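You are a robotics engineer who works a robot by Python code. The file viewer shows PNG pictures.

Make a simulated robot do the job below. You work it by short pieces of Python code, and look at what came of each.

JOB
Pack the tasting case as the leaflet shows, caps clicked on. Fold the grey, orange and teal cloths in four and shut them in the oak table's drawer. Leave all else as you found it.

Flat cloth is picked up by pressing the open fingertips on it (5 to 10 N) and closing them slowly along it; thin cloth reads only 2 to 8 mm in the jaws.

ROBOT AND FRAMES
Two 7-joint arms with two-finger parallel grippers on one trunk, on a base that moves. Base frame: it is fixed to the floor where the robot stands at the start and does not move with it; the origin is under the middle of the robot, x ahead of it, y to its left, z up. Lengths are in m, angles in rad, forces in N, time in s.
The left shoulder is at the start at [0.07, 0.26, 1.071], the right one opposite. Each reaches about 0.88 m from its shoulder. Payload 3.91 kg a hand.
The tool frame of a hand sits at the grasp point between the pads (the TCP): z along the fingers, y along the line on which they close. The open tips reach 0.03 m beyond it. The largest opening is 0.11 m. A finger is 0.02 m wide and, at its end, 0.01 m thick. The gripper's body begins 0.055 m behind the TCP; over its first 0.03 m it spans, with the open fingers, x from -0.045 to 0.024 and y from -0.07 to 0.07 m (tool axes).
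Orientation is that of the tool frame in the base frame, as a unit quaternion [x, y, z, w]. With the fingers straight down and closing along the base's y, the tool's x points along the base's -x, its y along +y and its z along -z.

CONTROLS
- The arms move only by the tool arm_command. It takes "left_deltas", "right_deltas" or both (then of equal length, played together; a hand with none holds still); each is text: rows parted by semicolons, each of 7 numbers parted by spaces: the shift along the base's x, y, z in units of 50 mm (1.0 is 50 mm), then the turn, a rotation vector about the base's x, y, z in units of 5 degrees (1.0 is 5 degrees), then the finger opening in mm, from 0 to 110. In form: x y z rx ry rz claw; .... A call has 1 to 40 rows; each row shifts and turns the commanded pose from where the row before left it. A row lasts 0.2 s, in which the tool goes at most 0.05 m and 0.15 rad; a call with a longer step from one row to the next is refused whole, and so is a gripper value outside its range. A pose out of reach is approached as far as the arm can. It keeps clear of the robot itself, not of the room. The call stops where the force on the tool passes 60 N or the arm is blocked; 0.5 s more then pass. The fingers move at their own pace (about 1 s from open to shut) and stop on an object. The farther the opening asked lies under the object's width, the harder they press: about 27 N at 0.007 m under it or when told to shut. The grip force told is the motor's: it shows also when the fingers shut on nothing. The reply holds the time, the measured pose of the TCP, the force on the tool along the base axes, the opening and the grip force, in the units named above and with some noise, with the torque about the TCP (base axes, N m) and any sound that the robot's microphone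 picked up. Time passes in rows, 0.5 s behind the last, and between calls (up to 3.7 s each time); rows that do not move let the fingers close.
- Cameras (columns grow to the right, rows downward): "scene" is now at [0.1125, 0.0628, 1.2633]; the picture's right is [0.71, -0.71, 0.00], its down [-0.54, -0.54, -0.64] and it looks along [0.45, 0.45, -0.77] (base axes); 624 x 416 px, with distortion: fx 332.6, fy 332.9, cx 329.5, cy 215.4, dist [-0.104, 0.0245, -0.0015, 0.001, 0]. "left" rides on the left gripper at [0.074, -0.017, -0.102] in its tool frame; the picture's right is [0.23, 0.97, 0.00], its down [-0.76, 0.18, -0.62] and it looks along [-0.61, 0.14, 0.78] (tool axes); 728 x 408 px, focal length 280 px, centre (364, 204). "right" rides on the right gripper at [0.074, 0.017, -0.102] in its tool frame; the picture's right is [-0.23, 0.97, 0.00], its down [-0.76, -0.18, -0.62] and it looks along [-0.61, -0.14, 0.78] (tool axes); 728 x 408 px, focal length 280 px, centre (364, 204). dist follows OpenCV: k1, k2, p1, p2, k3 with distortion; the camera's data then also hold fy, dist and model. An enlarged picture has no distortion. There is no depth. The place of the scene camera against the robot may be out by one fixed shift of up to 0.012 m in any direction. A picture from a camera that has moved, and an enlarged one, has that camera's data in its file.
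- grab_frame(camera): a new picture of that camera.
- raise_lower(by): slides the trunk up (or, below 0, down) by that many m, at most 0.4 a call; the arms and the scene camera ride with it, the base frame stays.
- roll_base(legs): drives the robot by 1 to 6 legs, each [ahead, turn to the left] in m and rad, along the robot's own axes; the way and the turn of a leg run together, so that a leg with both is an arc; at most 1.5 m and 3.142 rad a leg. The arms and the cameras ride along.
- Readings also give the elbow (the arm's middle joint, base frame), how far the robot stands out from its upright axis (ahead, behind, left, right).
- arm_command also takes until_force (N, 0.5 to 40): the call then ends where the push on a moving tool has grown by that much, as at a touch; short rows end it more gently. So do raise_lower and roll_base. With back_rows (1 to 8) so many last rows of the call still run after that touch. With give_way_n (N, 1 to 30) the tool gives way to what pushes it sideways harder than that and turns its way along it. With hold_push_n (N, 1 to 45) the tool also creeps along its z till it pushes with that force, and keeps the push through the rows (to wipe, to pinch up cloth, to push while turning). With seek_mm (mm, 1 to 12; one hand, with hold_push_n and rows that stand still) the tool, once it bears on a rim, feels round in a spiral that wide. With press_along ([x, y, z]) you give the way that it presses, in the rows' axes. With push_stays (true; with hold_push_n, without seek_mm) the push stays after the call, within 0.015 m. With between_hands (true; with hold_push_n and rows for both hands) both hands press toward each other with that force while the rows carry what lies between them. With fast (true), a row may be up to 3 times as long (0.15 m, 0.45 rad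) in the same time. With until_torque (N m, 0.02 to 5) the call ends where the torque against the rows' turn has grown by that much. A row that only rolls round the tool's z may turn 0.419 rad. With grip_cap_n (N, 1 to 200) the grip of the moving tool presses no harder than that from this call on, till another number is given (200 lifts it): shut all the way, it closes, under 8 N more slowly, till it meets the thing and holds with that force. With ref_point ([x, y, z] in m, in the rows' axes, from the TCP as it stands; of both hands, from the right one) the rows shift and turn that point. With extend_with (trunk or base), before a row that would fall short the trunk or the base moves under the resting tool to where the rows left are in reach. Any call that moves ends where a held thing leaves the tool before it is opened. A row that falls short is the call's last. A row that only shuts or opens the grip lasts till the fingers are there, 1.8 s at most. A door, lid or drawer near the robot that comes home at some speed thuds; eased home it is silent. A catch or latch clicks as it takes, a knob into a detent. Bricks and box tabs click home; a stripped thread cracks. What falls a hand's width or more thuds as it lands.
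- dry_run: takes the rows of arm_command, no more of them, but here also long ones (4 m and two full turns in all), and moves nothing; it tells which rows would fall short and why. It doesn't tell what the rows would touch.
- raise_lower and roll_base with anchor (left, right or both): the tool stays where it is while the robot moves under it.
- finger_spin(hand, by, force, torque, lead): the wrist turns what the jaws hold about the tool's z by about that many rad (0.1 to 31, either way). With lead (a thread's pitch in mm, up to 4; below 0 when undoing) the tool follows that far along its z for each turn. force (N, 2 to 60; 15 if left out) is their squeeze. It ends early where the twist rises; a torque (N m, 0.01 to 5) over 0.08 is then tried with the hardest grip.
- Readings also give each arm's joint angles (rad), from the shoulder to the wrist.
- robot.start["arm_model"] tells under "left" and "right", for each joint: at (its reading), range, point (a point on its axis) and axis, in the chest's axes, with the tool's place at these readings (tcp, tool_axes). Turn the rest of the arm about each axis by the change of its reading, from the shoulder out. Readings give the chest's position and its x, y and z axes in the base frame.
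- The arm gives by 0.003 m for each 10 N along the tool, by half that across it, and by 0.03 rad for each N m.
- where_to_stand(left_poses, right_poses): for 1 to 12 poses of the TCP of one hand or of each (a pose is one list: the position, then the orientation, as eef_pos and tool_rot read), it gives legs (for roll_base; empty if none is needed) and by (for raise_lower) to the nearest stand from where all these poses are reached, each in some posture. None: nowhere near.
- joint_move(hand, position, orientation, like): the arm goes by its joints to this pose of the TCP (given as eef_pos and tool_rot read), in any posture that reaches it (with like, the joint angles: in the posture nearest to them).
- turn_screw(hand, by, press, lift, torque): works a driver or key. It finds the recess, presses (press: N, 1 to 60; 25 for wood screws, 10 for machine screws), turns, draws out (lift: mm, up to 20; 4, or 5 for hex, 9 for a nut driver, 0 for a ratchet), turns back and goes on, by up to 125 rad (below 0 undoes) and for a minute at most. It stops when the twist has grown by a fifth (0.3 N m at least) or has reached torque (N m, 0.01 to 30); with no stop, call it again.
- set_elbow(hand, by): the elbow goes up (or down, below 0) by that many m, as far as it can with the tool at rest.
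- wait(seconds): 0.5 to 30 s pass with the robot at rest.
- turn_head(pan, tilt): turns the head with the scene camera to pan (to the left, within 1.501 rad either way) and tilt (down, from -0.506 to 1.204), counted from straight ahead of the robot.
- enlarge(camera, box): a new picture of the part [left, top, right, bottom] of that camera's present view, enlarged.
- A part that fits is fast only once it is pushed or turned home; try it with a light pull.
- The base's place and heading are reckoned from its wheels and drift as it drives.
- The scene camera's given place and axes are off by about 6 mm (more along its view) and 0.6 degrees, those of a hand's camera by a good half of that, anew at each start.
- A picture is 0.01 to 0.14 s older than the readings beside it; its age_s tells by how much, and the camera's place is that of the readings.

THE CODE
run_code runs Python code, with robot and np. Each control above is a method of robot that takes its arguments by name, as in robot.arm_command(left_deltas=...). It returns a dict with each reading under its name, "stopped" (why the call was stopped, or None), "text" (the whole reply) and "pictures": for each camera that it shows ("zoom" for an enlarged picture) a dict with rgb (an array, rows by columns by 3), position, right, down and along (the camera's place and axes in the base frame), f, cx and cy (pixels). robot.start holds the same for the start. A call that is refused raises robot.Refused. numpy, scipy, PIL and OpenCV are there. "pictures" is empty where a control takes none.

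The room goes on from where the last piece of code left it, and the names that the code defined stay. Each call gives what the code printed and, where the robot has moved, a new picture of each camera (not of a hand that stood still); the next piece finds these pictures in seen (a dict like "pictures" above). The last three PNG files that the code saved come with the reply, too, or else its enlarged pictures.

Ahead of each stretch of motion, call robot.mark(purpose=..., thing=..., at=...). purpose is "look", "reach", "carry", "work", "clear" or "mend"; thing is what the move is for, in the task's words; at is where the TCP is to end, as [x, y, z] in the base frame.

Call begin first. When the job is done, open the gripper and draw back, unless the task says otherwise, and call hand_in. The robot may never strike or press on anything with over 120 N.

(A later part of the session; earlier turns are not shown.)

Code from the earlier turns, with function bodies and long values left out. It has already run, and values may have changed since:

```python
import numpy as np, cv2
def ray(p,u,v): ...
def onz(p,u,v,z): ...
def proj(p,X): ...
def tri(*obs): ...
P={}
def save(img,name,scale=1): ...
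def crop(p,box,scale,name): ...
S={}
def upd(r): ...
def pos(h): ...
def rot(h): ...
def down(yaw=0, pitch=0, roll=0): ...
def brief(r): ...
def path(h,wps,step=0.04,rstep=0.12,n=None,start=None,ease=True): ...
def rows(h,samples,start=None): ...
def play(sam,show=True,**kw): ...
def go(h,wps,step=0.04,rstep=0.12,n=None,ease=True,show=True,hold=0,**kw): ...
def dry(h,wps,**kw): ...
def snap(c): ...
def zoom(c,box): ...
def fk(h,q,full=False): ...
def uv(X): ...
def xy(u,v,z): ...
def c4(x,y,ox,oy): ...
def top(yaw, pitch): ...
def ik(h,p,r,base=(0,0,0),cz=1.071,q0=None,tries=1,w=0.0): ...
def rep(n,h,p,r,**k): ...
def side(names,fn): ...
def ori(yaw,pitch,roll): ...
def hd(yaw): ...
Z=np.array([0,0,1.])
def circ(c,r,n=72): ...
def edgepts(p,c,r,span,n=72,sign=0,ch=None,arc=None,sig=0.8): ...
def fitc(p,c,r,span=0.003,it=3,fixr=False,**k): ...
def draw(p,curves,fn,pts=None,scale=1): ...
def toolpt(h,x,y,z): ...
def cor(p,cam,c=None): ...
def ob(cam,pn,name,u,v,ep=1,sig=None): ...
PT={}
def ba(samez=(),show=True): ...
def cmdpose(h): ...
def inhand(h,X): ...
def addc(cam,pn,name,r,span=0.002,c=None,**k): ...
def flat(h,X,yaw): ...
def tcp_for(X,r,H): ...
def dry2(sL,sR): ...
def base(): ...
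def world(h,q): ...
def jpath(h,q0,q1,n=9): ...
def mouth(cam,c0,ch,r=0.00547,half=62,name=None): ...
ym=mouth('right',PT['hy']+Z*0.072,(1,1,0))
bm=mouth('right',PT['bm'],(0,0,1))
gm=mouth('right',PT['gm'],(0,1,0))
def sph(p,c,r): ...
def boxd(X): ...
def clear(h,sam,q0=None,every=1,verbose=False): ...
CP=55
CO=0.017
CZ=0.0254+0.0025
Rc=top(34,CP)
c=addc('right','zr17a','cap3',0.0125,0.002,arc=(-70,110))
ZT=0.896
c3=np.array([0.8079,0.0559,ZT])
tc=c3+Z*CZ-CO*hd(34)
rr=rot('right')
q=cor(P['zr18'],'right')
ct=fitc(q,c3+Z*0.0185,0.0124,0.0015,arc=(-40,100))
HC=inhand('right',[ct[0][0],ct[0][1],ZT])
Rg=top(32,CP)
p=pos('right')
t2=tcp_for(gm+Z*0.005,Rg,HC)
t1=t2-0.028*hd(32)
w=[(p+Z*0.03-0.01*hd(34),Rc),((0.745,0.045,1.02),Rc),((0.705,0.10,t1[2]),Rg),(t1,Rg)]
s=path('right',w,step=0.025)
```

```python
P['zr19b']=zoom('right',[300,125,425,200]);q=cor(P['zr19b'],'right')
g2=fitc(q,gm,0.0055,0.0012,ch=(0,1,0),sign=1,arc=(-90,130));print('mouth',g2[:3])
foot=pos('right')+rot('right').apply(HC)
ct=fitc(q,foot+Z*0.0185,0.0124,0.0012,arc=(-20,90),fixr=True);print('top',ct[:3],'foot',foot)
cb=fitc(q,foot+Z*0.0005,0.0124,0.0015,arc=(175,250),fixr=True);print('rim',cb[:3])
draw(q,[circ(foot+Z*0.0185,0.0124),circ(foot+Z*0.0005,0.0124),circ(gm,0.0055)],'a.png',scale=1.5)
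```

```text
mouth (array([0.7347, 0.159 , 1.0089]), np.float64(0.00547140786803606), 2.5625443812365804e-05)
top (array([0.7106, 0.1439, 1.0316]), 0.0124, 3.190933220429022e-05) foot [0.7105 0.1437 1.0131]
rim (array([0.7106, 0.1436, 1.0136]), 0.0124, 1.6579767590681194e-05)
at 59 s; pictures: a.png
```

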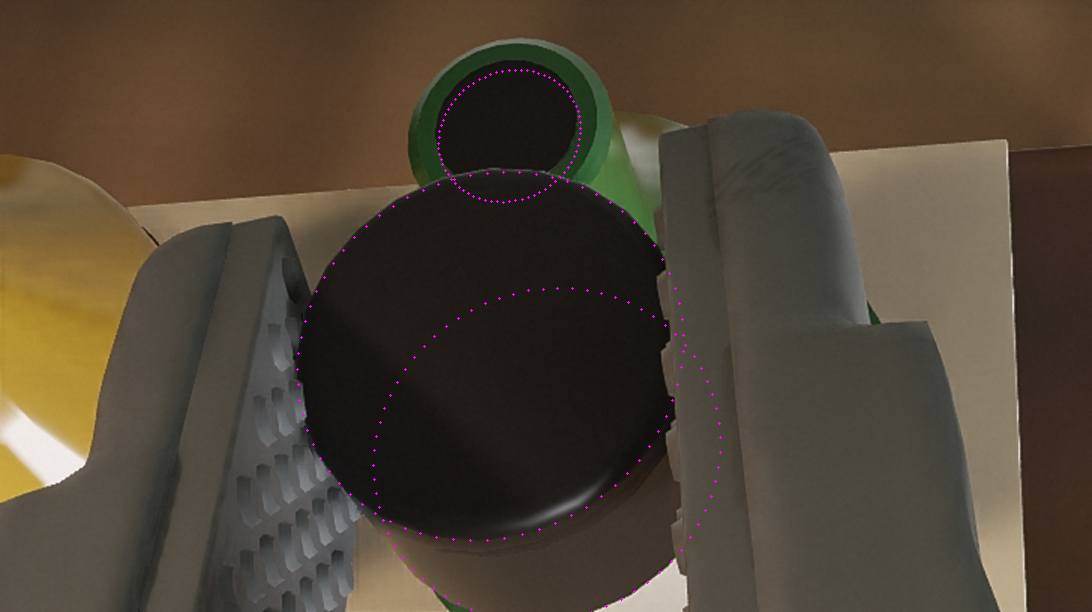

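```python
gm2=np.array([0.7346,0.1589,1.0089]);HC=inhand('right',[0.7106,0.1437,1.0131])
t2=tcp_for(gm2+Z*0.004,Rg,HC)
r=go('right',[(t2,Rg)],n=3,show=False)
f=pos('right')+rot('right').apply(HC);print('foot',f)
robot.mark(purpose='work',thing='cap on the green bottle',at=(t2-Z*0.018).tolist())
p=pos('right');rr=rot('right');d=gm2-f;d[2]=0;print(d)
r=go('right',[(p+d-Z*0.002,rr),(p+d-Z*0.026,rr)],step=0.0025,ease=False,until_force=6)
f=pos('right')+rot('right').apply(HC);print('foot',f,'depth',gm2[2]-f[2])
```

```text
foot [0.7345 0.1594 1.0127]
[ 0.0001 -0.0005  0.    ]
t=62.9 stopped=stopped in row 11 (right hand): the force on the tool changed by as much as was asked; the commanded pose now lies on the row's line, as far along as the tool got
 left: p=[0.37, 0.5294, 1.0699] z=[ 0.702 -0.062 -0.709] y=[-0.084 -0.996  0.004] F=[0.0, -0.1, 0.2] T=[0.04, 0.0, -0.01] w=0.0489 g=0.0 elb=[-0.0379, 0.627, 1.252]
 right: p=[0.719, 0.1486, 1.0243] z=[ 0.697  0.437 -0.568] y=[ 0.529 -0.848 -0.003] F=[0.1, 0.1, 1.4] T=[-0.07, -0.05, -0.03] w=0.0235 g=26.7 elb=[0.511, -0.193, 1.255]
  | right joints allow a turn about the tool's z of: [6.283, -2.793]
  | stopped in row 11 (right hand): the force on the tool changed by as much as was asked; the commanded pose now lies on the row's line, as far along as the tool got
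foot [0.7347 0.1592 0.9949] depth 0.014002631104968799
at 63 s; pictures: scene, right
```

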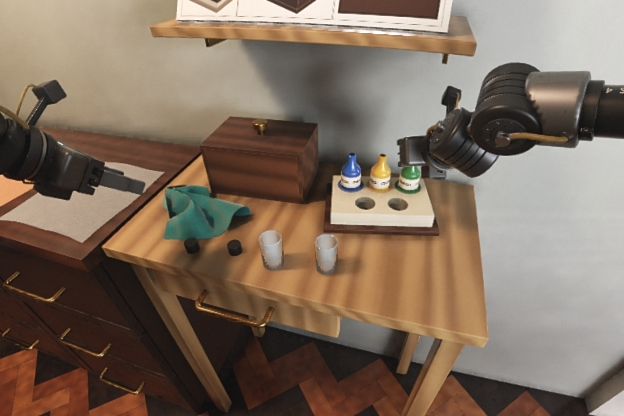

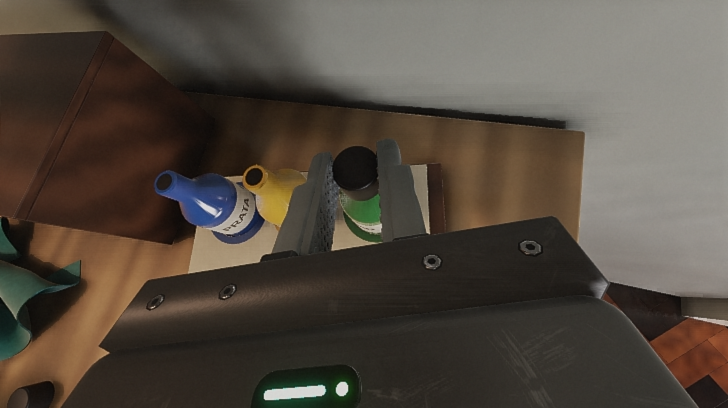

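```python
p=pos('right');rr=rot('right')
r=play({'right':[(p,rr,10)]*8},hold_push_n=20,press_along=[0,0,-1])
f=pos('right')+rot('right').apply(HC);print('foot',f,'depth',gm2[2]-f[2])
P['zr20']=zoom('right',[300,125,425,200]);q=cor(P['zr20'],'right')
draw(q,[circ(f+Z*0.0185,0.0124),circ(f+Z*0.0005,0.0124)],'a.png',scale=1.3)
```

```text
t=64.6 stopped=None
 left: p=[0.3681, 0.529, 1.0707] z=[ 0.704 -0.064 -0.707] y=[-0.085 -0.996  0.006] F=[0.3, -0.1, 0.1] T=[0.04, 0.01, -0.01] w=0.0489 g=0.1 elb=[-0.0379, 0.627, 1.252]
 right: p=[0.7184, 0.1482, 1.0227] z=[ 0.706  0.444 -0.551] y=[ 0.532 -0.847  0.   ] F=[1.5, 0.9, 19.9] T=[0.07, -0.28, -0.06] w=0.0235 g=27.0 elb=[0.512, -0.195, 1.251]
  | right joints allow a turn about the tool's z of: [6.283, -2.793]
  | heard: snap
foot [0.7346 0.1591 0.9937] depth 0.015209479065828702
at 65 s; pictures: scene, a.png
```

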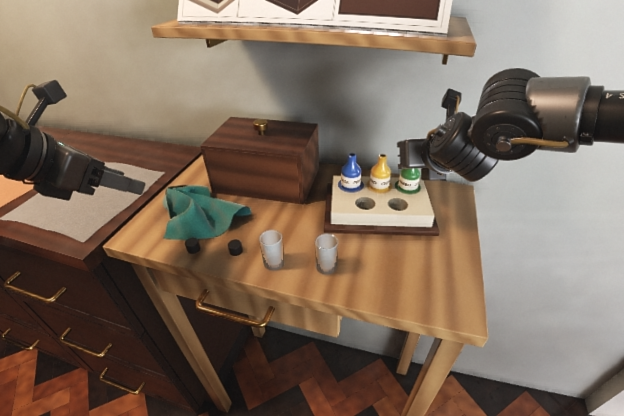

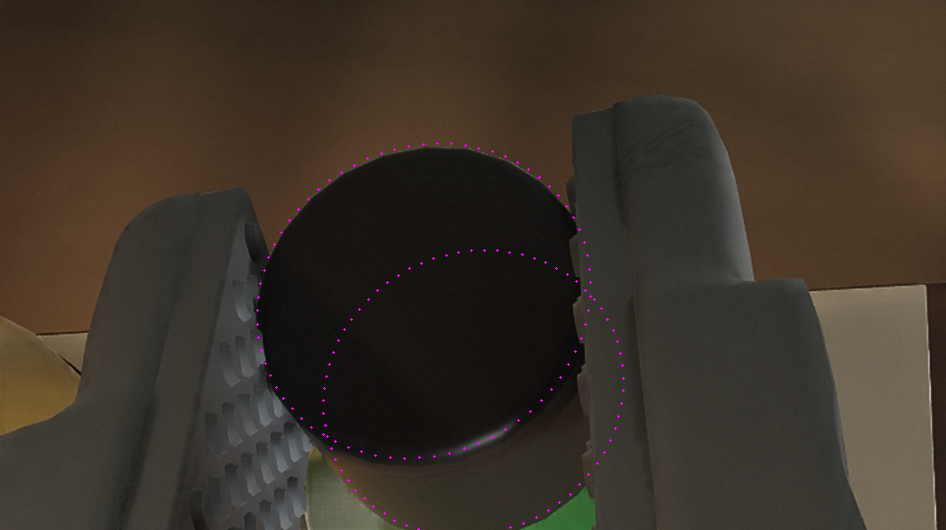

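```python
P['z20']=zoom('scene',[365,140,470,210])
p=pos('right');rr=rot('right')
r=go('right',[(p+Z*0.008,rr)],n=3,hold=2)
f=pos('right')+rot('right').apply(HC);print('foot',f,'depth',gm2[2]-f[2])
P['z21']=zoom('scene',[365,140,470,210]);side(['z20','z21'],'a.png')
```

```text
t=65.7 stopped=None
 left: p=[0.3695, 0.5294, 1.0704] z=[ 0.703 -0.064 -0.709] y=[-0.085 -0.996  0.006] F=[0.1, -0.2, 0.2] T=[0.05, 0.01, 0.0] w=0.0489 g=0.0 elb=[-0.0379, 0.627, 1.252]
 right: p=[0.719, 0.1481, 1.0231] z=[ 0.697  0.442 -0.564] y=[ 0.534 -0.846 -0.003] F=[0.6, 1.4, 5.8] T=[-0.01, -0.13, -0.02] w=0.0235 g=27.0 elb=[0.512, -0.195, 1.252]
  | right joints allow a turn about the tool's z of: [6.283, -2.793]
foot [0.7348 0.1589 0.9938] depth 0.015111599079772664
y0 0
y0 414
at 66 s; pictures: scene, a.png
```

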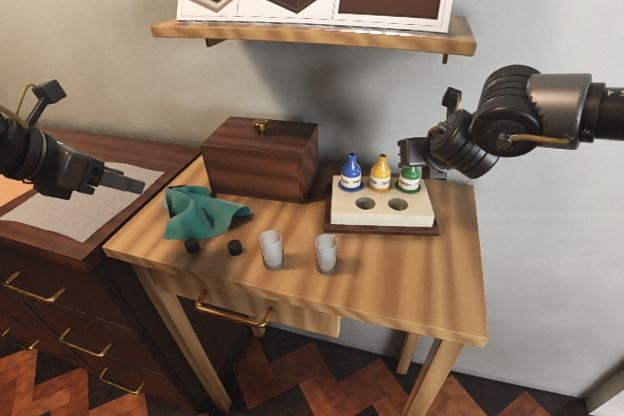

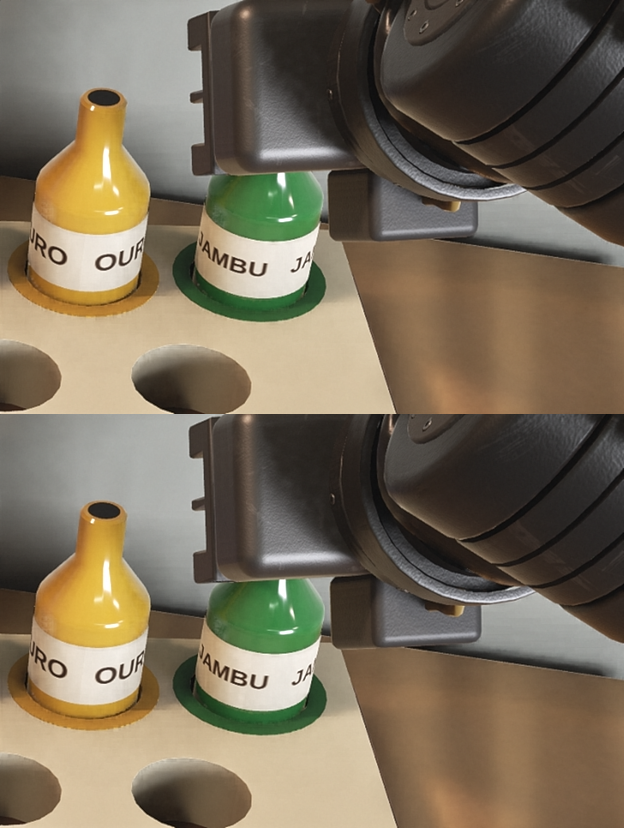

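```python
p=pos('right');rr=rot('right')
r=go('right',[(p+Z*0.008,rr)],n=3,hold=2)
f=pos('right')+rot('right').apply(HC);print('foot',f,'depth',gm2[2]-f[2])
P['z22']=zoom('scene',[365,140,470,210]);side(['z21','z22'],'a.png')
```

```text
t=66.8 stopped=None
 left: p=[0.3705, 0.5294, 1.0701] z=[ 0.702 -0.062 -0.709] y=[-0.084 -0.996  0.004] F=[0.4, -0.3, 0.1] T=[0.06, 0.02, 0.01] w=0.0489 g=0.0 elb=[-0.0379, 0.627, 1.252]
 right: p=[0.7199, 0.1484, 1.0278] z=[ 0.692  0.437 -0.574] y=[ 0.532 -0.846 -0.003] F=[0.1, 0.1, -1.1] T=[-0.08, 0.0, -0.04] w=0.0235 g=26.9 elb=[0.51, -0.194, 1.256]
  | right joints allow a turn about the tool's z of: [6.283, -2.793]
foot [0.7354 0.159  0.9983] depth 0.010625522238086771
y0 0
y0 414
at 67 s; pictures: scene, right, a.png
```

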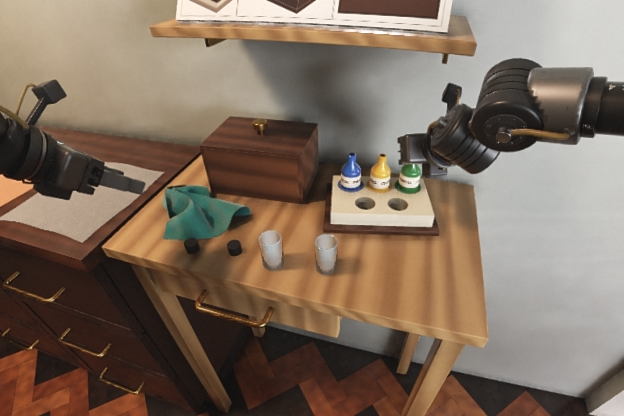

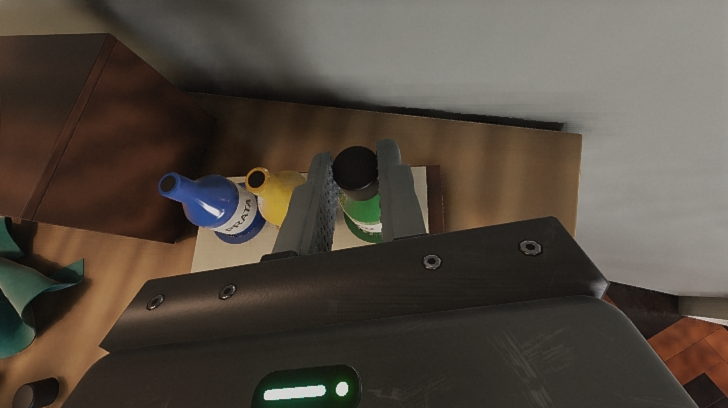

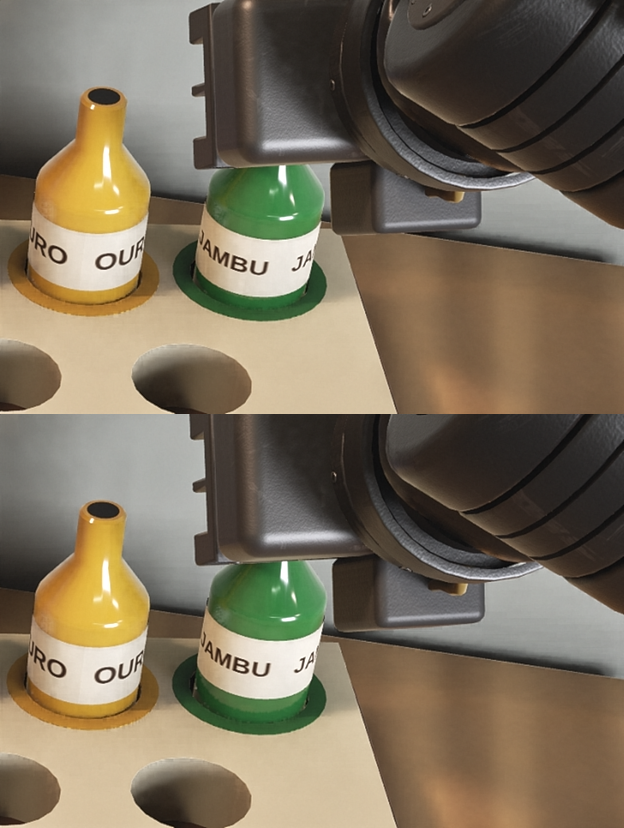

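```python
p=pos('right');rr=rot('right')
p2=p-Z*0.0048-0.0005*hd(32)
robot.mark(purpose='clear',thing='cap on the green bottle',at=[0.53,0.05,1.04])
s=[(p2,rr,10),(p2,rr,10),(p2,rr,44)]
s+=path('right',[(p2-0.035*hd(32)+Z*0.018,rr,44),((0.62,0.09,1.045),top(36,50),52),((0.54,0.05,1.04),top(42,45),58)],step=0.035,start=(p2,rr,44))
r=play({'right':s})
c2=PT['cap2'];RL=top(-12,CP);pb=np.array([c2[0],c2[1],0])-0.052*hd(-12)+Z*0.985
qb=ik('left',pb,RL,q0=[1.7,1.2,-1.6,2.3,-1,-0.4,-0.9],w=0.05,**base());print(pb,qb[2],qb[3])
jpath('left',S['left_joint angles'],qb[3],7)
```

```text
t=69.7 stopped=None
 left: p=[0.3704, 0.5293, 1.07] z=[ 0.702 -0.062 -0.709] y=[-0.084 -0.996  0.004] F=[0.4, 0.0, 0.3] T=[0.03, 0.05, -0.02] w=0.0489 g=0.1 elb=[-0.038, 0.626, 1.252]
 right: p=[0.5397, 0.0495, 1.0403] z=[ 0.528  0.473 -0.706] y=[ 0.671 -0.742  0.005] F=[0.2, 0.2, 0.1] T=[-0.05, 0.0, -0.02] w=0.0583 g=0.0 elb=[0.476, -0.278, 1.324]
  | right joints allow a turn about the tool's z of: [3.142, -2.793]
[0.4005 0.4043 0.985 ] 0.008358550300582149 [ 1.8125  1.2996 -1.7721  2.5133 -0.753  -0.5389 -1.0364]
0.0 tcp [0.37  0.529 1.07 ] z [ 0.7  -0.06 -0.71] elbow [-0.04  0.63  1.25] wrist [0.24 0.54 1.2 ]
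0.17 tcp [0.354 0.545 1.046] z [ 0.74 -0.04 -0.67] elbow [-0.07  0.63  1.21] wrist [0.21 0.55 1.17]
0.33 tcp [0.353 0.536 1.019] z [ 0.78 -0.05 -0.63] elbow [-0.07  0.64  1.17] wrist [0.21 0.55 1.14]
0.5 tcp [0.366 0.506 0.999] z [ 0.8 -0.1 -0.6] elbow [-0.05  0.64  1.14] wrist [0.21 0.52 1.11]
0.67 tcp [0.383 0.467 0.987] z [ 0.81 -0.15 -0.57] elbow [-0.02  0.65  1.12] wrist [0.23 0.5  1.1 ]
0.83 tcp [0.396 0.429 0.983] z [ 0.8  -0.18 -0.57] elbow [0.02 0.65 1.13] wrist [0.24 0.46 1.09]
1.0 tcp [0.401 0.404 0.985] z [ 0.8  -0.17 -0.57] elbow [0.05 0.65 1.15] wrist [0.25 0.44 1.09]
at 70 s; pictures: scene, right
```

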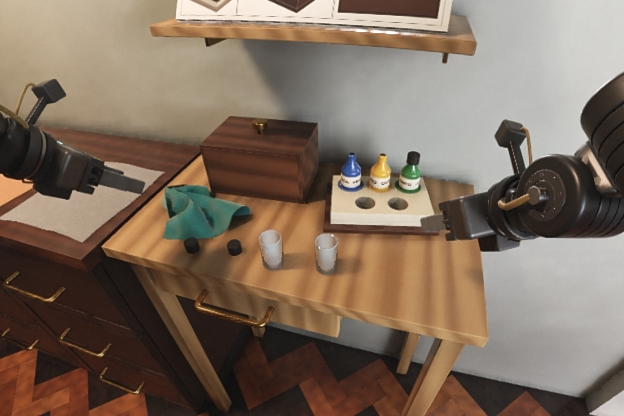

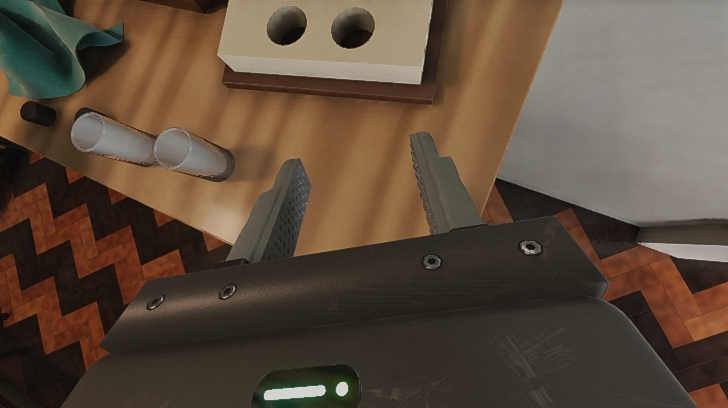

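```python
YL=-18;RL=top(YL,CP);pb=np.array([c2[0],c2[1],0])-0.04*hd(YL)+Z*0.995
qb=ik('left',pb,RL,q0=[1.8,1.2,-1.7,2.3,-1,-0.4,-0.9],w=0.05,**base());print(pb,qb[2],qb[3])
jpath('left',S['left_joint angles'],qb[3],7)
robot.mark(purpose='reach',thing='cap',at=(np.array([c2[0],c2[1],ZT+CZ])-CO*hd(YL)).tolist())
try:
    r=upd(robot.joint_move(hand='left',position=pb.tolist(),orientation=RL.as_quat().tolist(),like=qb[3].tolist()));brief(r);print(S['left_joint angles'])
except robot.Refused as e: print('refused',e)
```

```text
[0.4134 0.4058 0.995 ] 0.0006976472042762052 [ 1.6346  1.3166 -1.5266  2.4332 -0.771  -0.3753 -1.1644]
0.0 tcp [0.37  0.529 1.07 ] z [ 0.7  -0.06 -0.71] elbow [-0.04  0.63  1.25] wrist [0.24 0.54 1.2 ]
0.17 tcp [0.356 0.544 1.05 ] z [ 0.74 -0.05 -0.67] elbow [-0.06  0.63  1.21] wrist [0.22 0.55 1.18]
0.33 tcp [0.356 0.537 1.028] z [ 0.77 -0.08 -0.63] elbow [-0.07  0.64  1.18] wrist [0.21 0.55 1.15]
0.5 tcp [0.368 0.513 1.009] z [ 0.79 -0.13 -0.6 ] elbow [-0.05  0.64  1.14] wrist [0.22 0.54 1.12]
0.67 tcp [0.386 0.477 0.998] z [ 0.8  -0.19 -0.58] elbow [-0.02  0.65  1.12] wrist [0.23 0.51 1.11]
0.83 tcp [0.403 0.438 0.994] z [ 0.79 -0.23 -0.57] elbow [0.01 0.65 1.12] wrist [0.25 0.48 1.1 ]
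1.0 tcp [0.414 0.405 0.995] z [ 0.78 -0.25 -0.57] elbow [0.05 0.65 1.14] wrist [0.27 0.45 1.1 ]
t=73.3 stopped=None
 left: p=[0.4137, 0.4058, 0.9944] z=[ 0.778 -0.251 -0.576] y=[-0.306 -0.952  0.002] F=[-0.1, -0.1, -0.1] T=[0.05, -0.03, -0.01] w=0.0489 g=0.1 elb=[0.05, 0.65, 1.137]
 right: p=[0.5398, 0.0495, 1.0402] z=[ 0.526  0.473 -0.706] y=[ 0.672 -0.741  0.004] F=[0.1, 0.1, 0.2] T=[-0.05, -0.02, -0.03] w=0.0583 g=0.1 elb=[0.476, -0.278, 1.325]
[1.62, 1.316, -1.506, 2.435, -0.784, -0.379, -1.155]
at 73 s; pictures: scene, left
```

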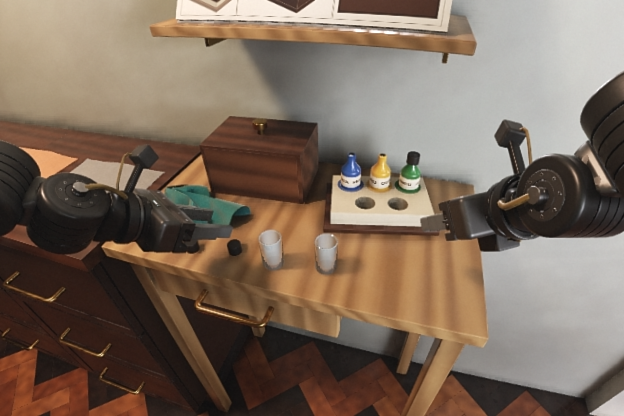

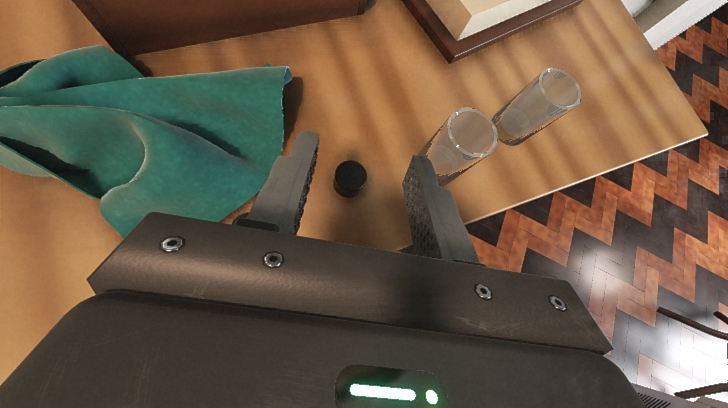

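```python
def capfit(cam,c0,yaw,name):
    u,v=proj(cor(snap(cam),cam),np.array(c0)+Z*0.012)
    P[name]=zoom(cam,[u-62,v-35,u+62,v+35]);q=cor(P[name],cam)
    ct=fitc(q,np.array(c0)+Z*0.0185,0.0124,0.002,arc=(yaw-60,yaw+60),fixr=True)
    cb=fitc(q,np.array([ct[0][0],ct[0][1],c0[2]+0.0005]),0.0124,0.002,arc=(yaw+140,yaw+220),fixr=True)
    print('top',ct[0],round(ct[2],5),'rim',cb[0],round(cb[2],5))
    draw(q,[circ(ct[0],0.0124),circ(cb[0],0.0124)],'a.png')
    return ct[0],cb[0]
P['zl23b']=zoom('left',[420,55,610,190]);P['l23']=seen['left']
ct,cb=capfit('left',[c2[0],c2[1],ZT],YL,'zl23')
tc=np.array([ct[0],ct[1],ZT+CZ+0.0015])-CO*hd(YL)
RLy=top(-8,CP);t2=ym+Z*(0.005+CZ+0.0015)-CO*hd(-8);t1=t2-0.03*hd(-8)
w=[(tc+Z*0.03-0.01*hd(YL),RL,40),(tc,RL,40),(tc+Z*0.05,RL),((0.50,0.35,1.03),top(-15,CP)),(t1,RLy),(t2,RLy),(t2-Z*0.03,RLy)]
dry('left',w);clear('left',path('left',w),every=2)
```

```text
top [0.4527 0.3938 0.9145] 3e-05 rim [0.4527 0.3938 0.8965] 4e-05
every row is in reach
left least shelf clearance (np.float64(0.032), 'cam', 12)
at 73 s; pictures: scene, a.png
```

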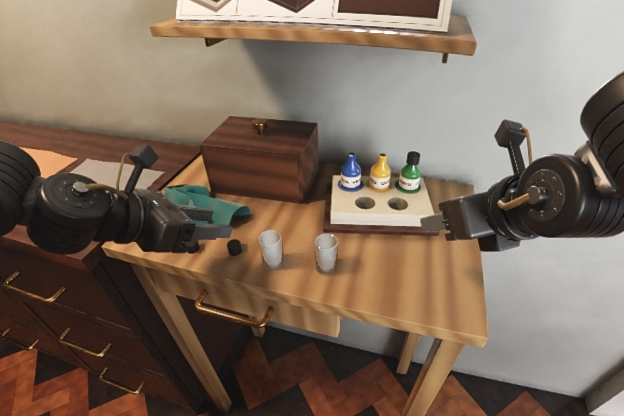

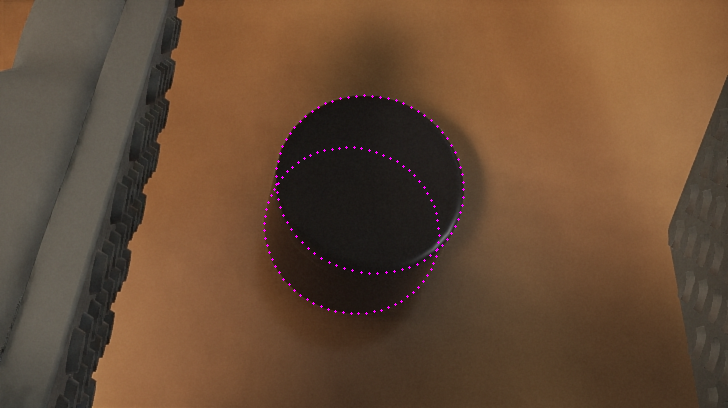

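```python
s=path('left',[(tc+Z*0.025-0.008*hd(YL),RL,40),(tc,RL,40)],step=0.02)
r=play({'left':s+[(tc,RL,40),(tc,RL,10)]})
ct,cb=capfit('left',[ct[0],ct[1],ZT],YL,'zl24')
HC=inhand('left',[ct[0],ct[1],ZT]);print(HC)
if 0.021<S['left_gripper_width']<0.026:
    t2=tcp_for(ym+Z*0.005,RLy,HC);t1=t2-0.03*hd(-8);p=pos('left')
    robot.mark(purpose='carry',thing='cap for the yellow bottle',at=(t2-Z*0.019).tolist())
    r=go('left',[(p+Z*0.045,RL),((0.48,0.355,1.015),top(-16,CP)),((0.59,0.25,1.043),top(-10,CP)),(t1,RLy)],step=0.035)
```

```text
t=75.7 stopped=None
 left: p=[0.4358, 0.3996, 0.9256] z=[ 0.779 -0.256 -0.572] y=[-0.314 -0.949 -0.004] F=[0.1, -0.3, 0.4] T=[0.07, 0.0, 0.01] w=0.0235 g=26.9 elb=[0.069, 0.647, 1.102]
 right: p=[0.5397, 0.0496, 1.0403] z=[ 0.526  0.473 -0.706] y=[ 0.672 -0.741  0.004] F=[0.0, 0.2, 0.1] T=[-0.05, -0.03, -0.04] w=0.0583 g=0.1 elb=[0.476, -0.278, 1.325]
  | left joints allow a turn about the tool's z of: [1.571, -4.363]
top [0.4529 0.3941 0.9145] 3e-05 rim [0.4529 0.3943 0.8965] 0.00018
[-0.014  -0.      0.0316]
t=79.0 stopped=None
 left: p=[0.6639, 0.2201, 1.0438] z=[ 0.813 -0.116 -0.571] y=[-0.14  -0.99   0.001] F=[0.0, 0.0, 0.2] T=[0.05, 0.0, -0.02] w=0.0235 g=26.9 elb=[0.34, 0.465, 1.198]
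 right: p=[0.5396, 0.0496, 1.0403] z=[ 0.526  0.473 -0.706] y=[ 0.672 -0.741  0.004] F=[0.0, 0.2, 0.1] T=[-0.06, -0.02, -0.03] w=0.0583 g=0.1 elb=[0.477, -0.278, 1.325]
  | left joints allow a turn about the tool's z of: [2.618, -4.014]
at 79 s; pictures: scene, left, a.png
```

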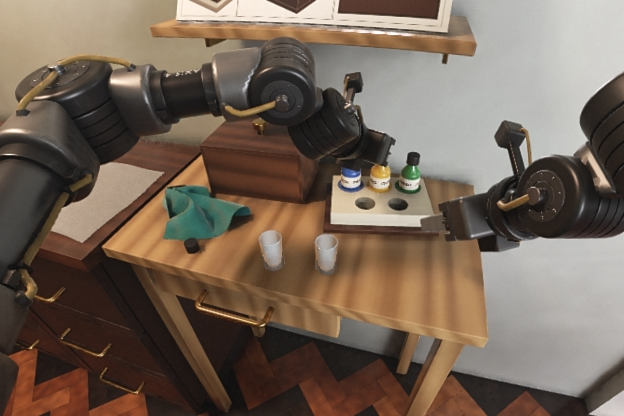

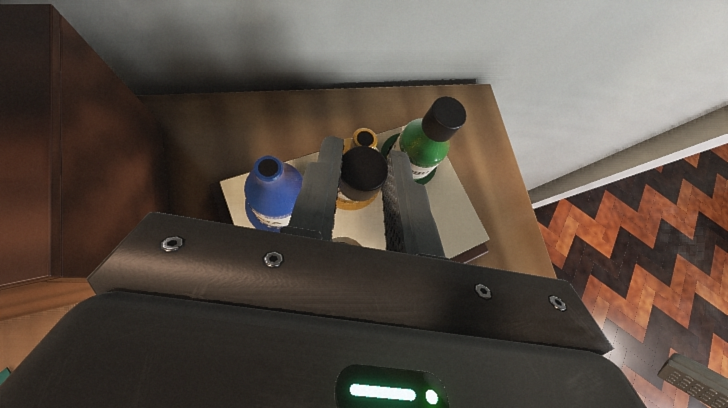

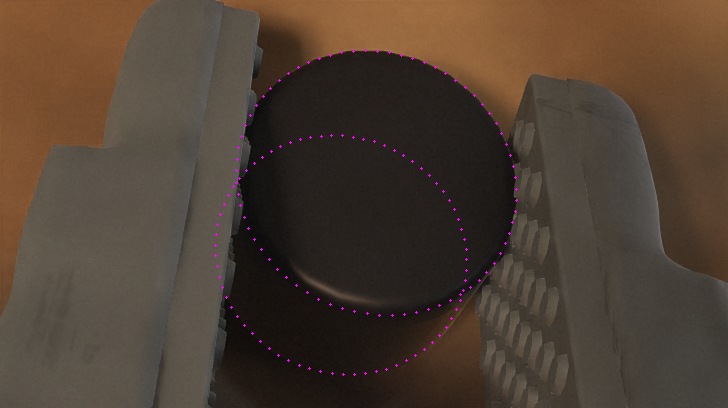

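```python
def aimcap(cam,m0,yaw,ch,name):
    P[name]=zoom(cam,[290,120,440,205]);q=cor(P[name],cam)
    m=fitc(q,m0,0.0055,0.002,ch=ch,sign=1,arc=(yaw-120,yaw+120));print('mouth',m[0],round(m[1],5),round(m[2],5))
    foot=pos(cam)+rot(cam).apply(HC)
    ct=fitc(q,foot+Z*0.0185,0.0124,0.001,arc=(yaw-60,yaw+60),fixr=True);cb=fitc(q,foot+Z*0.0005,0.0124,0.0015,arc=(yaw+145,yaw+215),fixr=True)
    print('foot',foot,'top',ct[0],round(ct[2],5),'rim',cb[0],round(cb[2],5))
    draw(q,[circ(ct[0],0.0124),circ(cb[0],0.0124),circ(m[0],m[1])],'a.png',scale=1.3)
    return m[0],np.array([(ct[0][0]+cb[0][0])/2,(ct[0][1]+cb[0][1])/2,foot[2]])
m,f=aimcap('left',ym,-8,(1,1,0),'zl25')
bmL=mouth('left',bm,(0,0,1))
```

```text
mouth [0.712  0.2127 1.0092] 0.00546 1e-05
foot [0.6817 0.2176 1.0142] top [0.6819 0.2177 1.0327] 8e-05 rim [0.6817 0.2177 1.0147] 3e-05
mouth [0.688  0.2682 1.0095] res 3e-05 72
at 79 s; pictures: a.png
```

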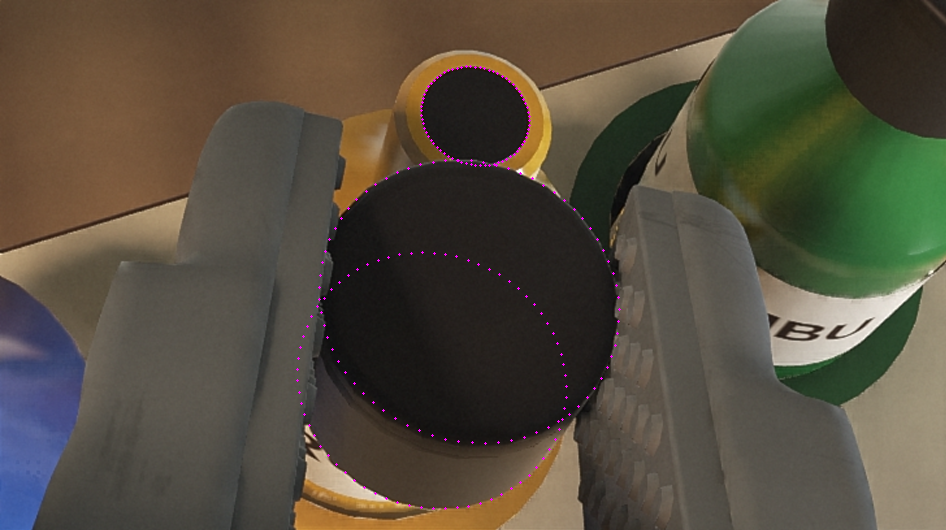

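```python
def capon(h,m,f,what):
    global HC
    HC=inhand(h,f);p=pos(h);rr=rot(h)
    t2=p+(m-f)+Z*0.004
    go(h,[(t2,rr)],n=3,show=False)
    f=pos(h)+rot(h).apply(HC);d=m-f;d[2]=0;print('off',d)
    robot.mark(purpose='work',thing=what,at=(t2-Z*0.019).tolist())
    p=pos(h);rr=rot(h)
    r=go(h,[(p+d-Z*0.002,rr),(p+d-Z*0.026,rr)],step=0.0025,ease=False,until_force=6,show=False)
    f=pos(h)+rot(h).apply(HC);dep=m[2]-f[2];print('touch depth',round(dep,4),r[h+'_ft_force'],r['stopped'])
    if dep<0.011: return False
    p=pos(h);rr=rot(h)
    r=play({h:[(p,rr,10)]*8},hold_push_n=20,press_along=[0,0,-1])
    f=pos(h)+rot(h).apply(HC);print('depth',round(m[2]-f[2],4))
    return 'snap' in r['text']
ok=capon('left',m,f,'cap on the yellow bottle')
if ok:
    P['za']=zoom('scene',[330,145,435,215]);z0=pos('left')[2]
    p=pos('left');rr=rot('left');r=go('left',[(p+Z*0.015,rr)],n=4,hold=2)
    print('lifted',pos('left')[2]-z0);P['zb']=zoom('scene',[330,145,435,215]);side(['za','zb'],'a.png')
```

```text
off [-0.0005  0.0001  0.    ]
touch depth 0.0141 [0.2, -0.4, 1.2] stopped in row 11 (left hand): the force on the tool changed by as much as was asked; the commanded pose now lies on the row's line, as far along as the tool got
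t=84.3 stopped=None
 left: p=[0.6933, 0.2146, 1.0228] z=[ 0.826 -0.114 -0.552] y=[-0.132 -0.991  0.006] F=[2.7, 0.9, 20.1] T=[0.06, -0.32, 0.03] w=0.0235 g=27.5 elb=[0.351, 0.453, 1.177]
 right: p=[0.5379, 0.049, 1.0411] z=[ 0.528  0.473 -0.705] y=[ 0.671 -0.741  0.005] F=[0.0, 0.4, 0.3] T=[-0.08, -0.02, -0.05] w=0.0583 g=0.2 elb=[0.477, -0.278, 1.325]
  | left joints allow a turn about the tool's z of: [2.618, -6.109]
  | heard: snap
depth 0.0155
t=85.6 stopped=None
 left: p=[0.6942, 0.2149, 1.0267] z=[ 0.812 -0.109 -0.573] y=[-0.133 -0.991  0.   ] F=[0.2, -0.2, -1.4] T=[0.06, 0.01, 0.01] w=0.0235 g=26.6 elb=[0.352, 0.449, 1.183]
 right: p=[0.54, 0.0495, 1.0405] z=[ 0.528  0.473 -0.705] y=[ 0.67  -0.743  0.004] F=[-0.1, 0.2, 0.0] T=[-0.05, -0.04, -0.04] w=0.0583 g=0.1 elb=[0.476, -0.278, 1.325]
  | left joints allow a turn about the tool's z of: [2.618, -6.283]
lifted 0.0039000000000000146
y0 0
y0 414
at 86 s; pictures: scene, left, a.png
```

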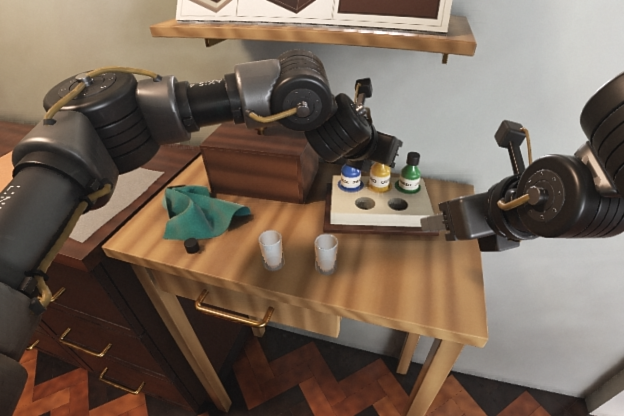

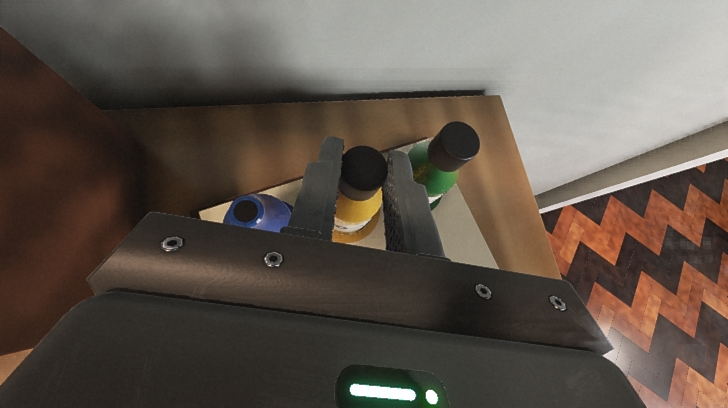

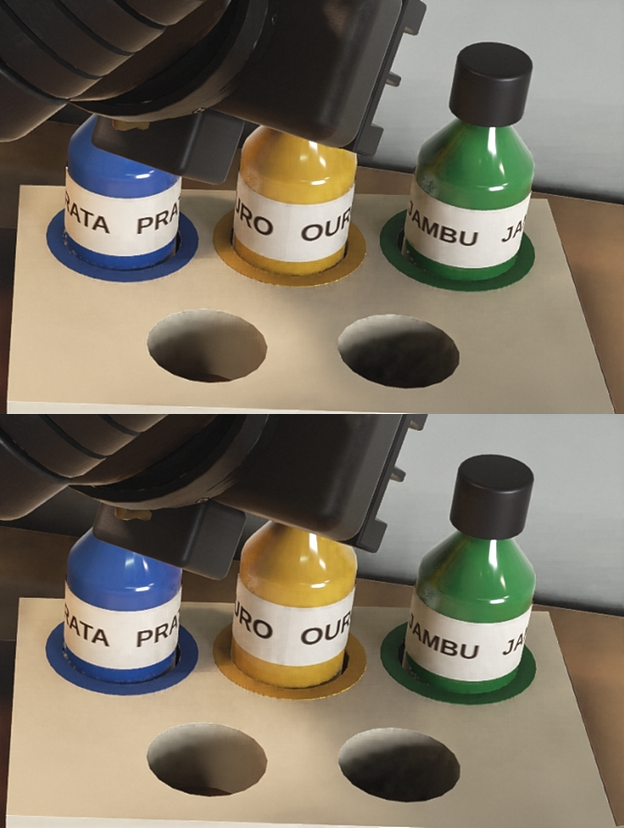

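```python
q=cor(P['zr13b'],'right')
for u,v in((246,290),(280,305),(320,318),(360,326),(400,327),(430,318)): print(onz(q,u,v,ZT+0.003))
print('cap',onz(q,322,359,0.9145))
for yw in(-30,-20,-10):
    rep(str(yw),'left',np.array([0.4206,0.4701,ZT+0.0295])-CO*hd(yw),top(yw,CP),q0=[1.62,1.316,-1.506,2.435,-0.784,-0.379,-1.155],w=0.05,**base())
    rep(str(yw),'left',np.array([0.4206,0.4701,0.98])-0.035*hd(yw),top(yw,CP),q0=[1.62,1.316,-1.506,2.435,-0.784,-0.379,-1.155],w=0.05,**base())
```

```text
[0.4129 0.5448 0.899 ]
[0.4201 0.522  0.899 ]
[0.43   0.4978 0.899 ]
[0.4416 0.4763 0.899 ]
[0.4557 0.4579 0.899 ]
[0.4697 0.448  0.899 ]
cap [0.4203 0.4707 0.9145]
-30         l err=0.00 marg=0.38 q=[ 1.3   1.46 -1.47  2.13 -0.49  0.03 -1.74] elbow=[-0.01  0.65  1.11]
-30         l err=0.00 marg=0.34 q=[ 1.44  1.52 -1.42  2.17 -0.64  0.12 -1.64] elbow=[-0.03  0.65  1.13]
-20         l err=0.00 marg=0.28 q=[ 1.28  1.47 -1.48  2.23 -0.46 -0.19 -1.61] elbow=[-0.01  0.65  1.11]
-20         l err=0.00 marg=0.22 q=[ 1.44  1.53 -1.42  2.29 -0.64 -0.11 -1.48] elbow=[-0.03  0.65  1.13]
-10         l err=0.00 marg=0.19 q=[ 1.27  1.45 -1.47  2.32 -0.48 -0.44 -1.46] elbow=[-0.    0.65  1.11]
-10         l err=0.00 marg=0.12 q=[ 1.46  1.51 -1.42  2.39 -0.7  -0.35 -1.28] elbow=[-0.02  0.65  1.13]
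at 86 s; pictures: none, as the robot has not moved
```

```python
c1=np.array([0.4210,0.4702,ZT]);YL=-3;RL=top(YL,CP)
p=pos('left');rr=rot('left');p2=p-Z*0.0038
tc=c1+Z*(CZ+0.0015)-CO*hd(YL);hov=tc+Z*0.045-0.012*hd(YL)
w=[(p2-0.035*hd(-8)+Z*0.02,rr,36),((0.59,0.245,1.048),rr,36),((0.48,0.37,1.025),top(-6,CP),36),(hov+Z*0.02+[0.01,-0.025,0],RL,36),(hov,RL,36)]
RLb=top(0,CP);t2=bmL+Z*(0.005+CZ+0.0015)-CO*hd(0);t1=t2-0.03*hd(0)
w2=[(tc,RL),(tc+Z*0.05,RL),((0.47,0.38,1.025),RLb),((0.57,0.28,1.045),RLb),(t1,RLb),(t2,RLb),(t2-Z*0.03,RLb)]
res=dry('left',w+w2,step=0.048)
if 'every row' in res['text']:
    robot.mark(purpose='clear',thing='cap on the yellow bottle',at=(p2-0.035*hd(-8)+Z*0.02).tolist())
    r=play({'left':[(p2,rr,10),(p2,rr,10),(p2,rr,36)]},show=False)
    robot.mark(purpose='reach',thing='last cap',at=tc.tolist())
    r=go('left',w,step=0.035);print(S['left_joint angles'])
    ct,cb=capfit('left',c1,YL,'zl26')
```

```text
every row is in reach
t=90.0 stopped=None
 left: p=[0.3913, 0.4719, 0.9697] z=[ 0.819 -0.04  -0.572] y=[-0.049 -0.999 -0.001] F=[0.3, -0.5, 0.4] T=[0.08, 0.04, 0.04] w=0.0354 g=0.0 elb=[-0.0, 0.651, 1.127]
 right: p=[0.5396, 0.0496, 1.0404] z=[ 0.526  0.473 -0.706] y=[ 0.672 -0.741  0.004] F=[-0.1, 0.3, 0.1] T=[-0.07, -0.03, -0.05] w=0.0583 g=0.1 elb=[0.477, -0.278, 1.325]
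  | left joints allow a turn about the tool's z of: [1.745, -4.014]
[1.501, 1.447, -1.492, 2.443, -0.747, -0.546, -1.131]
top [0.421  0.4693 0.9145] 4e-05 rim [0.4209 0.4693 0.8965] 4e-05
at 90 s; pictures: scene, left, a.png
```

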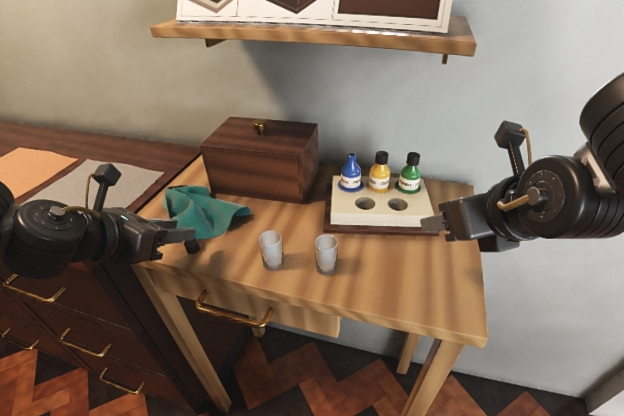

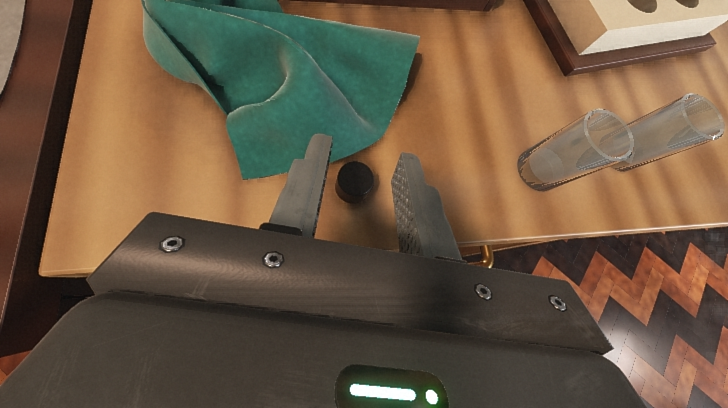

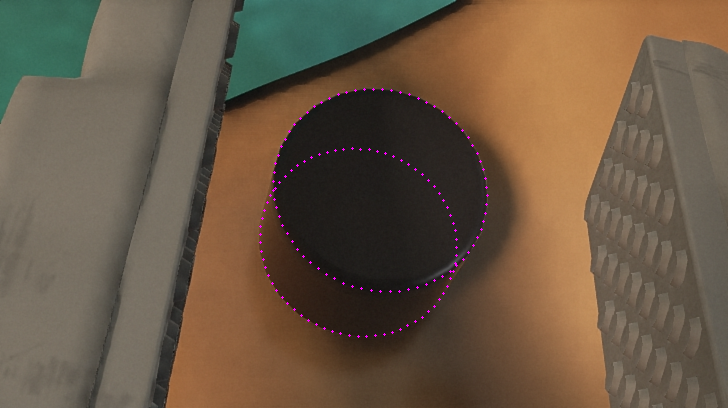

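```python
tc=np.array([ct[0],ct[1],ZT+CZ+0.0015])-CO*hd(YL)
s=path('left',[(tc+Z*0.02-0.004*hd(YL),RL,36),(tc,RL,36)],step=0.02)
r=play({'left':s+[(tc,RL,36),(tc,RL,10)]})
ct,cb=capfit('left',[ct[0],ct[1],ZT],YL,'zl27')
HC=inhand('left',[ct[0],ct[1],ZT]);print(HC)
RLb=top(4,CP)
if 0.021<S['left_gripper_width']<0.026:
    t2=tcp_for(bmL+Z*0.005,RLb,HC);t1=t2-0.03*hd(4);p=pos('left')
    w=[(p+Z*0.05,RL),((0.46,0.385,1.025),top(0,CP)),((0.56,0.285,1.045),RLb),(t1,RLb)]
    res=dry('left',w+[(t2,RLb),(t2-Z*0.03,RLb)])
    if 'every row' in res['text']:
        robot.mark(purpose='carry',thing='cap for the blue bottle',at=(t2-Z*0.019).tolist())
        r=go('left',w,step=0.035)
        m,f=aimcap('left',bmL,4,(0,0,1),'zl28')
```

```text
t=92.1 stopped=None
 left: p=[0.4047, 0.4695, 0.9265] z=[ 0.817 -0.041 -0.575] y=[-0.048 -0.999  0.002] F=[0.3, -0.3, 0.2] T=[0.06, 0.02, 0.02] w=0.0235 g=26.9 elb=[0.013, 0.651, 1.111]
 right: p=[0.5397, 0.0496, 1.0403] z=[ 0.526  0.473 -0.706] y=[ 0.672 -0.741  0.004] F=[0.1, 0.3, 0.1] T=[-0.07, -0.02, -0.04] w=0.0583 g=0.0 elb=[0.477, -0.278, 1.325]
  | left joints allow a turn about the tool's z of: [1.571, -4.189]
top [0.4214 0.4685 0.9145] 3e-05 rim [0.4212 0.4686 0.8965] 4e-05
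[-0.0153  0.0001  0.0312]
every row is in reach
t=95.5 stopped=None
 left: p=[0.641, 0.2654, 1.0446] z=[ 0.819  0.056 -0.571] y=[ 0.068 -0.998 -0.001] F=[0.0, -0.3, 0.3] T=[0.05, 0.01, 0.01] w=0.0235 g=26.8 elb=[0.327, 0.464, 1.247]
 right: p=[0.5397, 0.0495, 1.0403] z=[ 0.526  0.473 -0.706] y=[ 0.672 -0.741  0.004] F=[0.0, 0.3, 0.1] T=[-0.06, -0.02, -0.03] w=0.0583 g=0.0 elb=[0.477, -0.278, 1.325]
  | left joints allow a turn about the tool's z of: [2.793, -3.491]
mouth [0.6878 0.2686 1.0095] 0.00546 0.0
foot [0.6579 0.2664 1.0142] top [0.6576 0.2665 1.0327] 8e-05 rim [0.6576 0.2665 1.0147] 3e-05
at 95 s; pictures: scene, left, a.png
```

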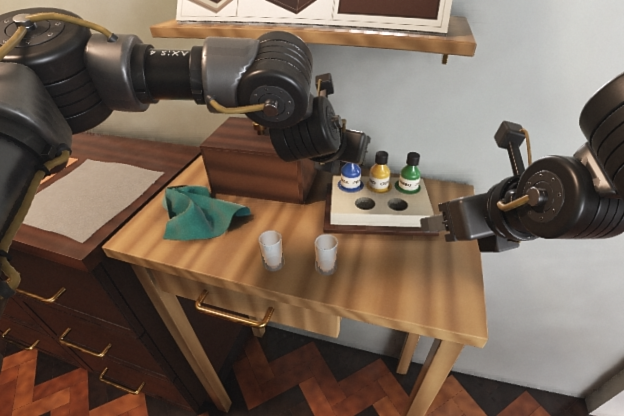

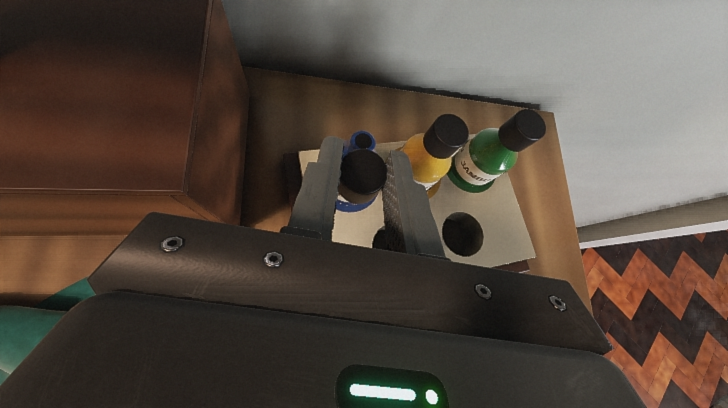

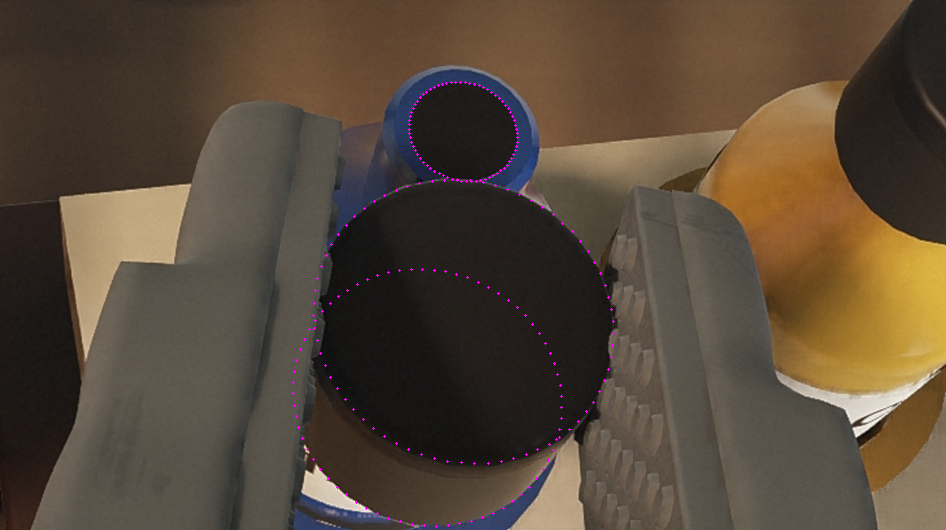

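```python
P['l28']=seen['left'];P['zl28b']=zoom('left',[60,20,340,260]);P['zl28c']=zoom('left',[400,170,560,290])
ok=capon('left',m,f,'cap on the blue bottle')
if ok:
    P['za']=zoom('scene',[320,145,425,215]);z0=pos('left')[2]
    p=pos('left');rr=rot('left');r=go('left',[(p+Z*0.015,rr)],n=4,hold=2)
    print('lifted',pos('left')[2]-z0);P['zb']=zoom('scene',[320,145,425,215]);side(['za','zb'],'a.png')
```

```text
off [-0.0007  0.0004  0.    ]
touch depth 0.0157 [0.5, -1.0, -1.3] stopped in row 11 (left hand): the force on the tool changed by as much as was asked; the commanded pose now lies on the row's line, as far along as the tool got
t=101.1 stopped=None
 left: p=[0.6707, 0.2674, 1.0219] z=[ 0.832  0.06  -0.552] y=[ 0.072 -0.997  0.   ] F=[1.6, 1.9, 18.7] T=[0.14, -0.25, 0.03] w=0.0235 g=27.3 elb=[0.338, 0.46, 1.221]
 right: p=[0.5381, 0.0491, 1.0411] z=[ 0.528  0.473 -0.705] y=[ 0.671 -0.741  0.005] F=[0.2, 0.5, -0.2] T=[-0.06, -0.03, -0.04] w=0.0583 g=0.1 elb=[0.477, -0.278, 1.325]
  | left joints allow a turn about the tool's z of: [2.793, -4.014]
depth 0.0176
at 101 s; pictures: scene, left, 175_zoom.png, 176_zoom.png
```

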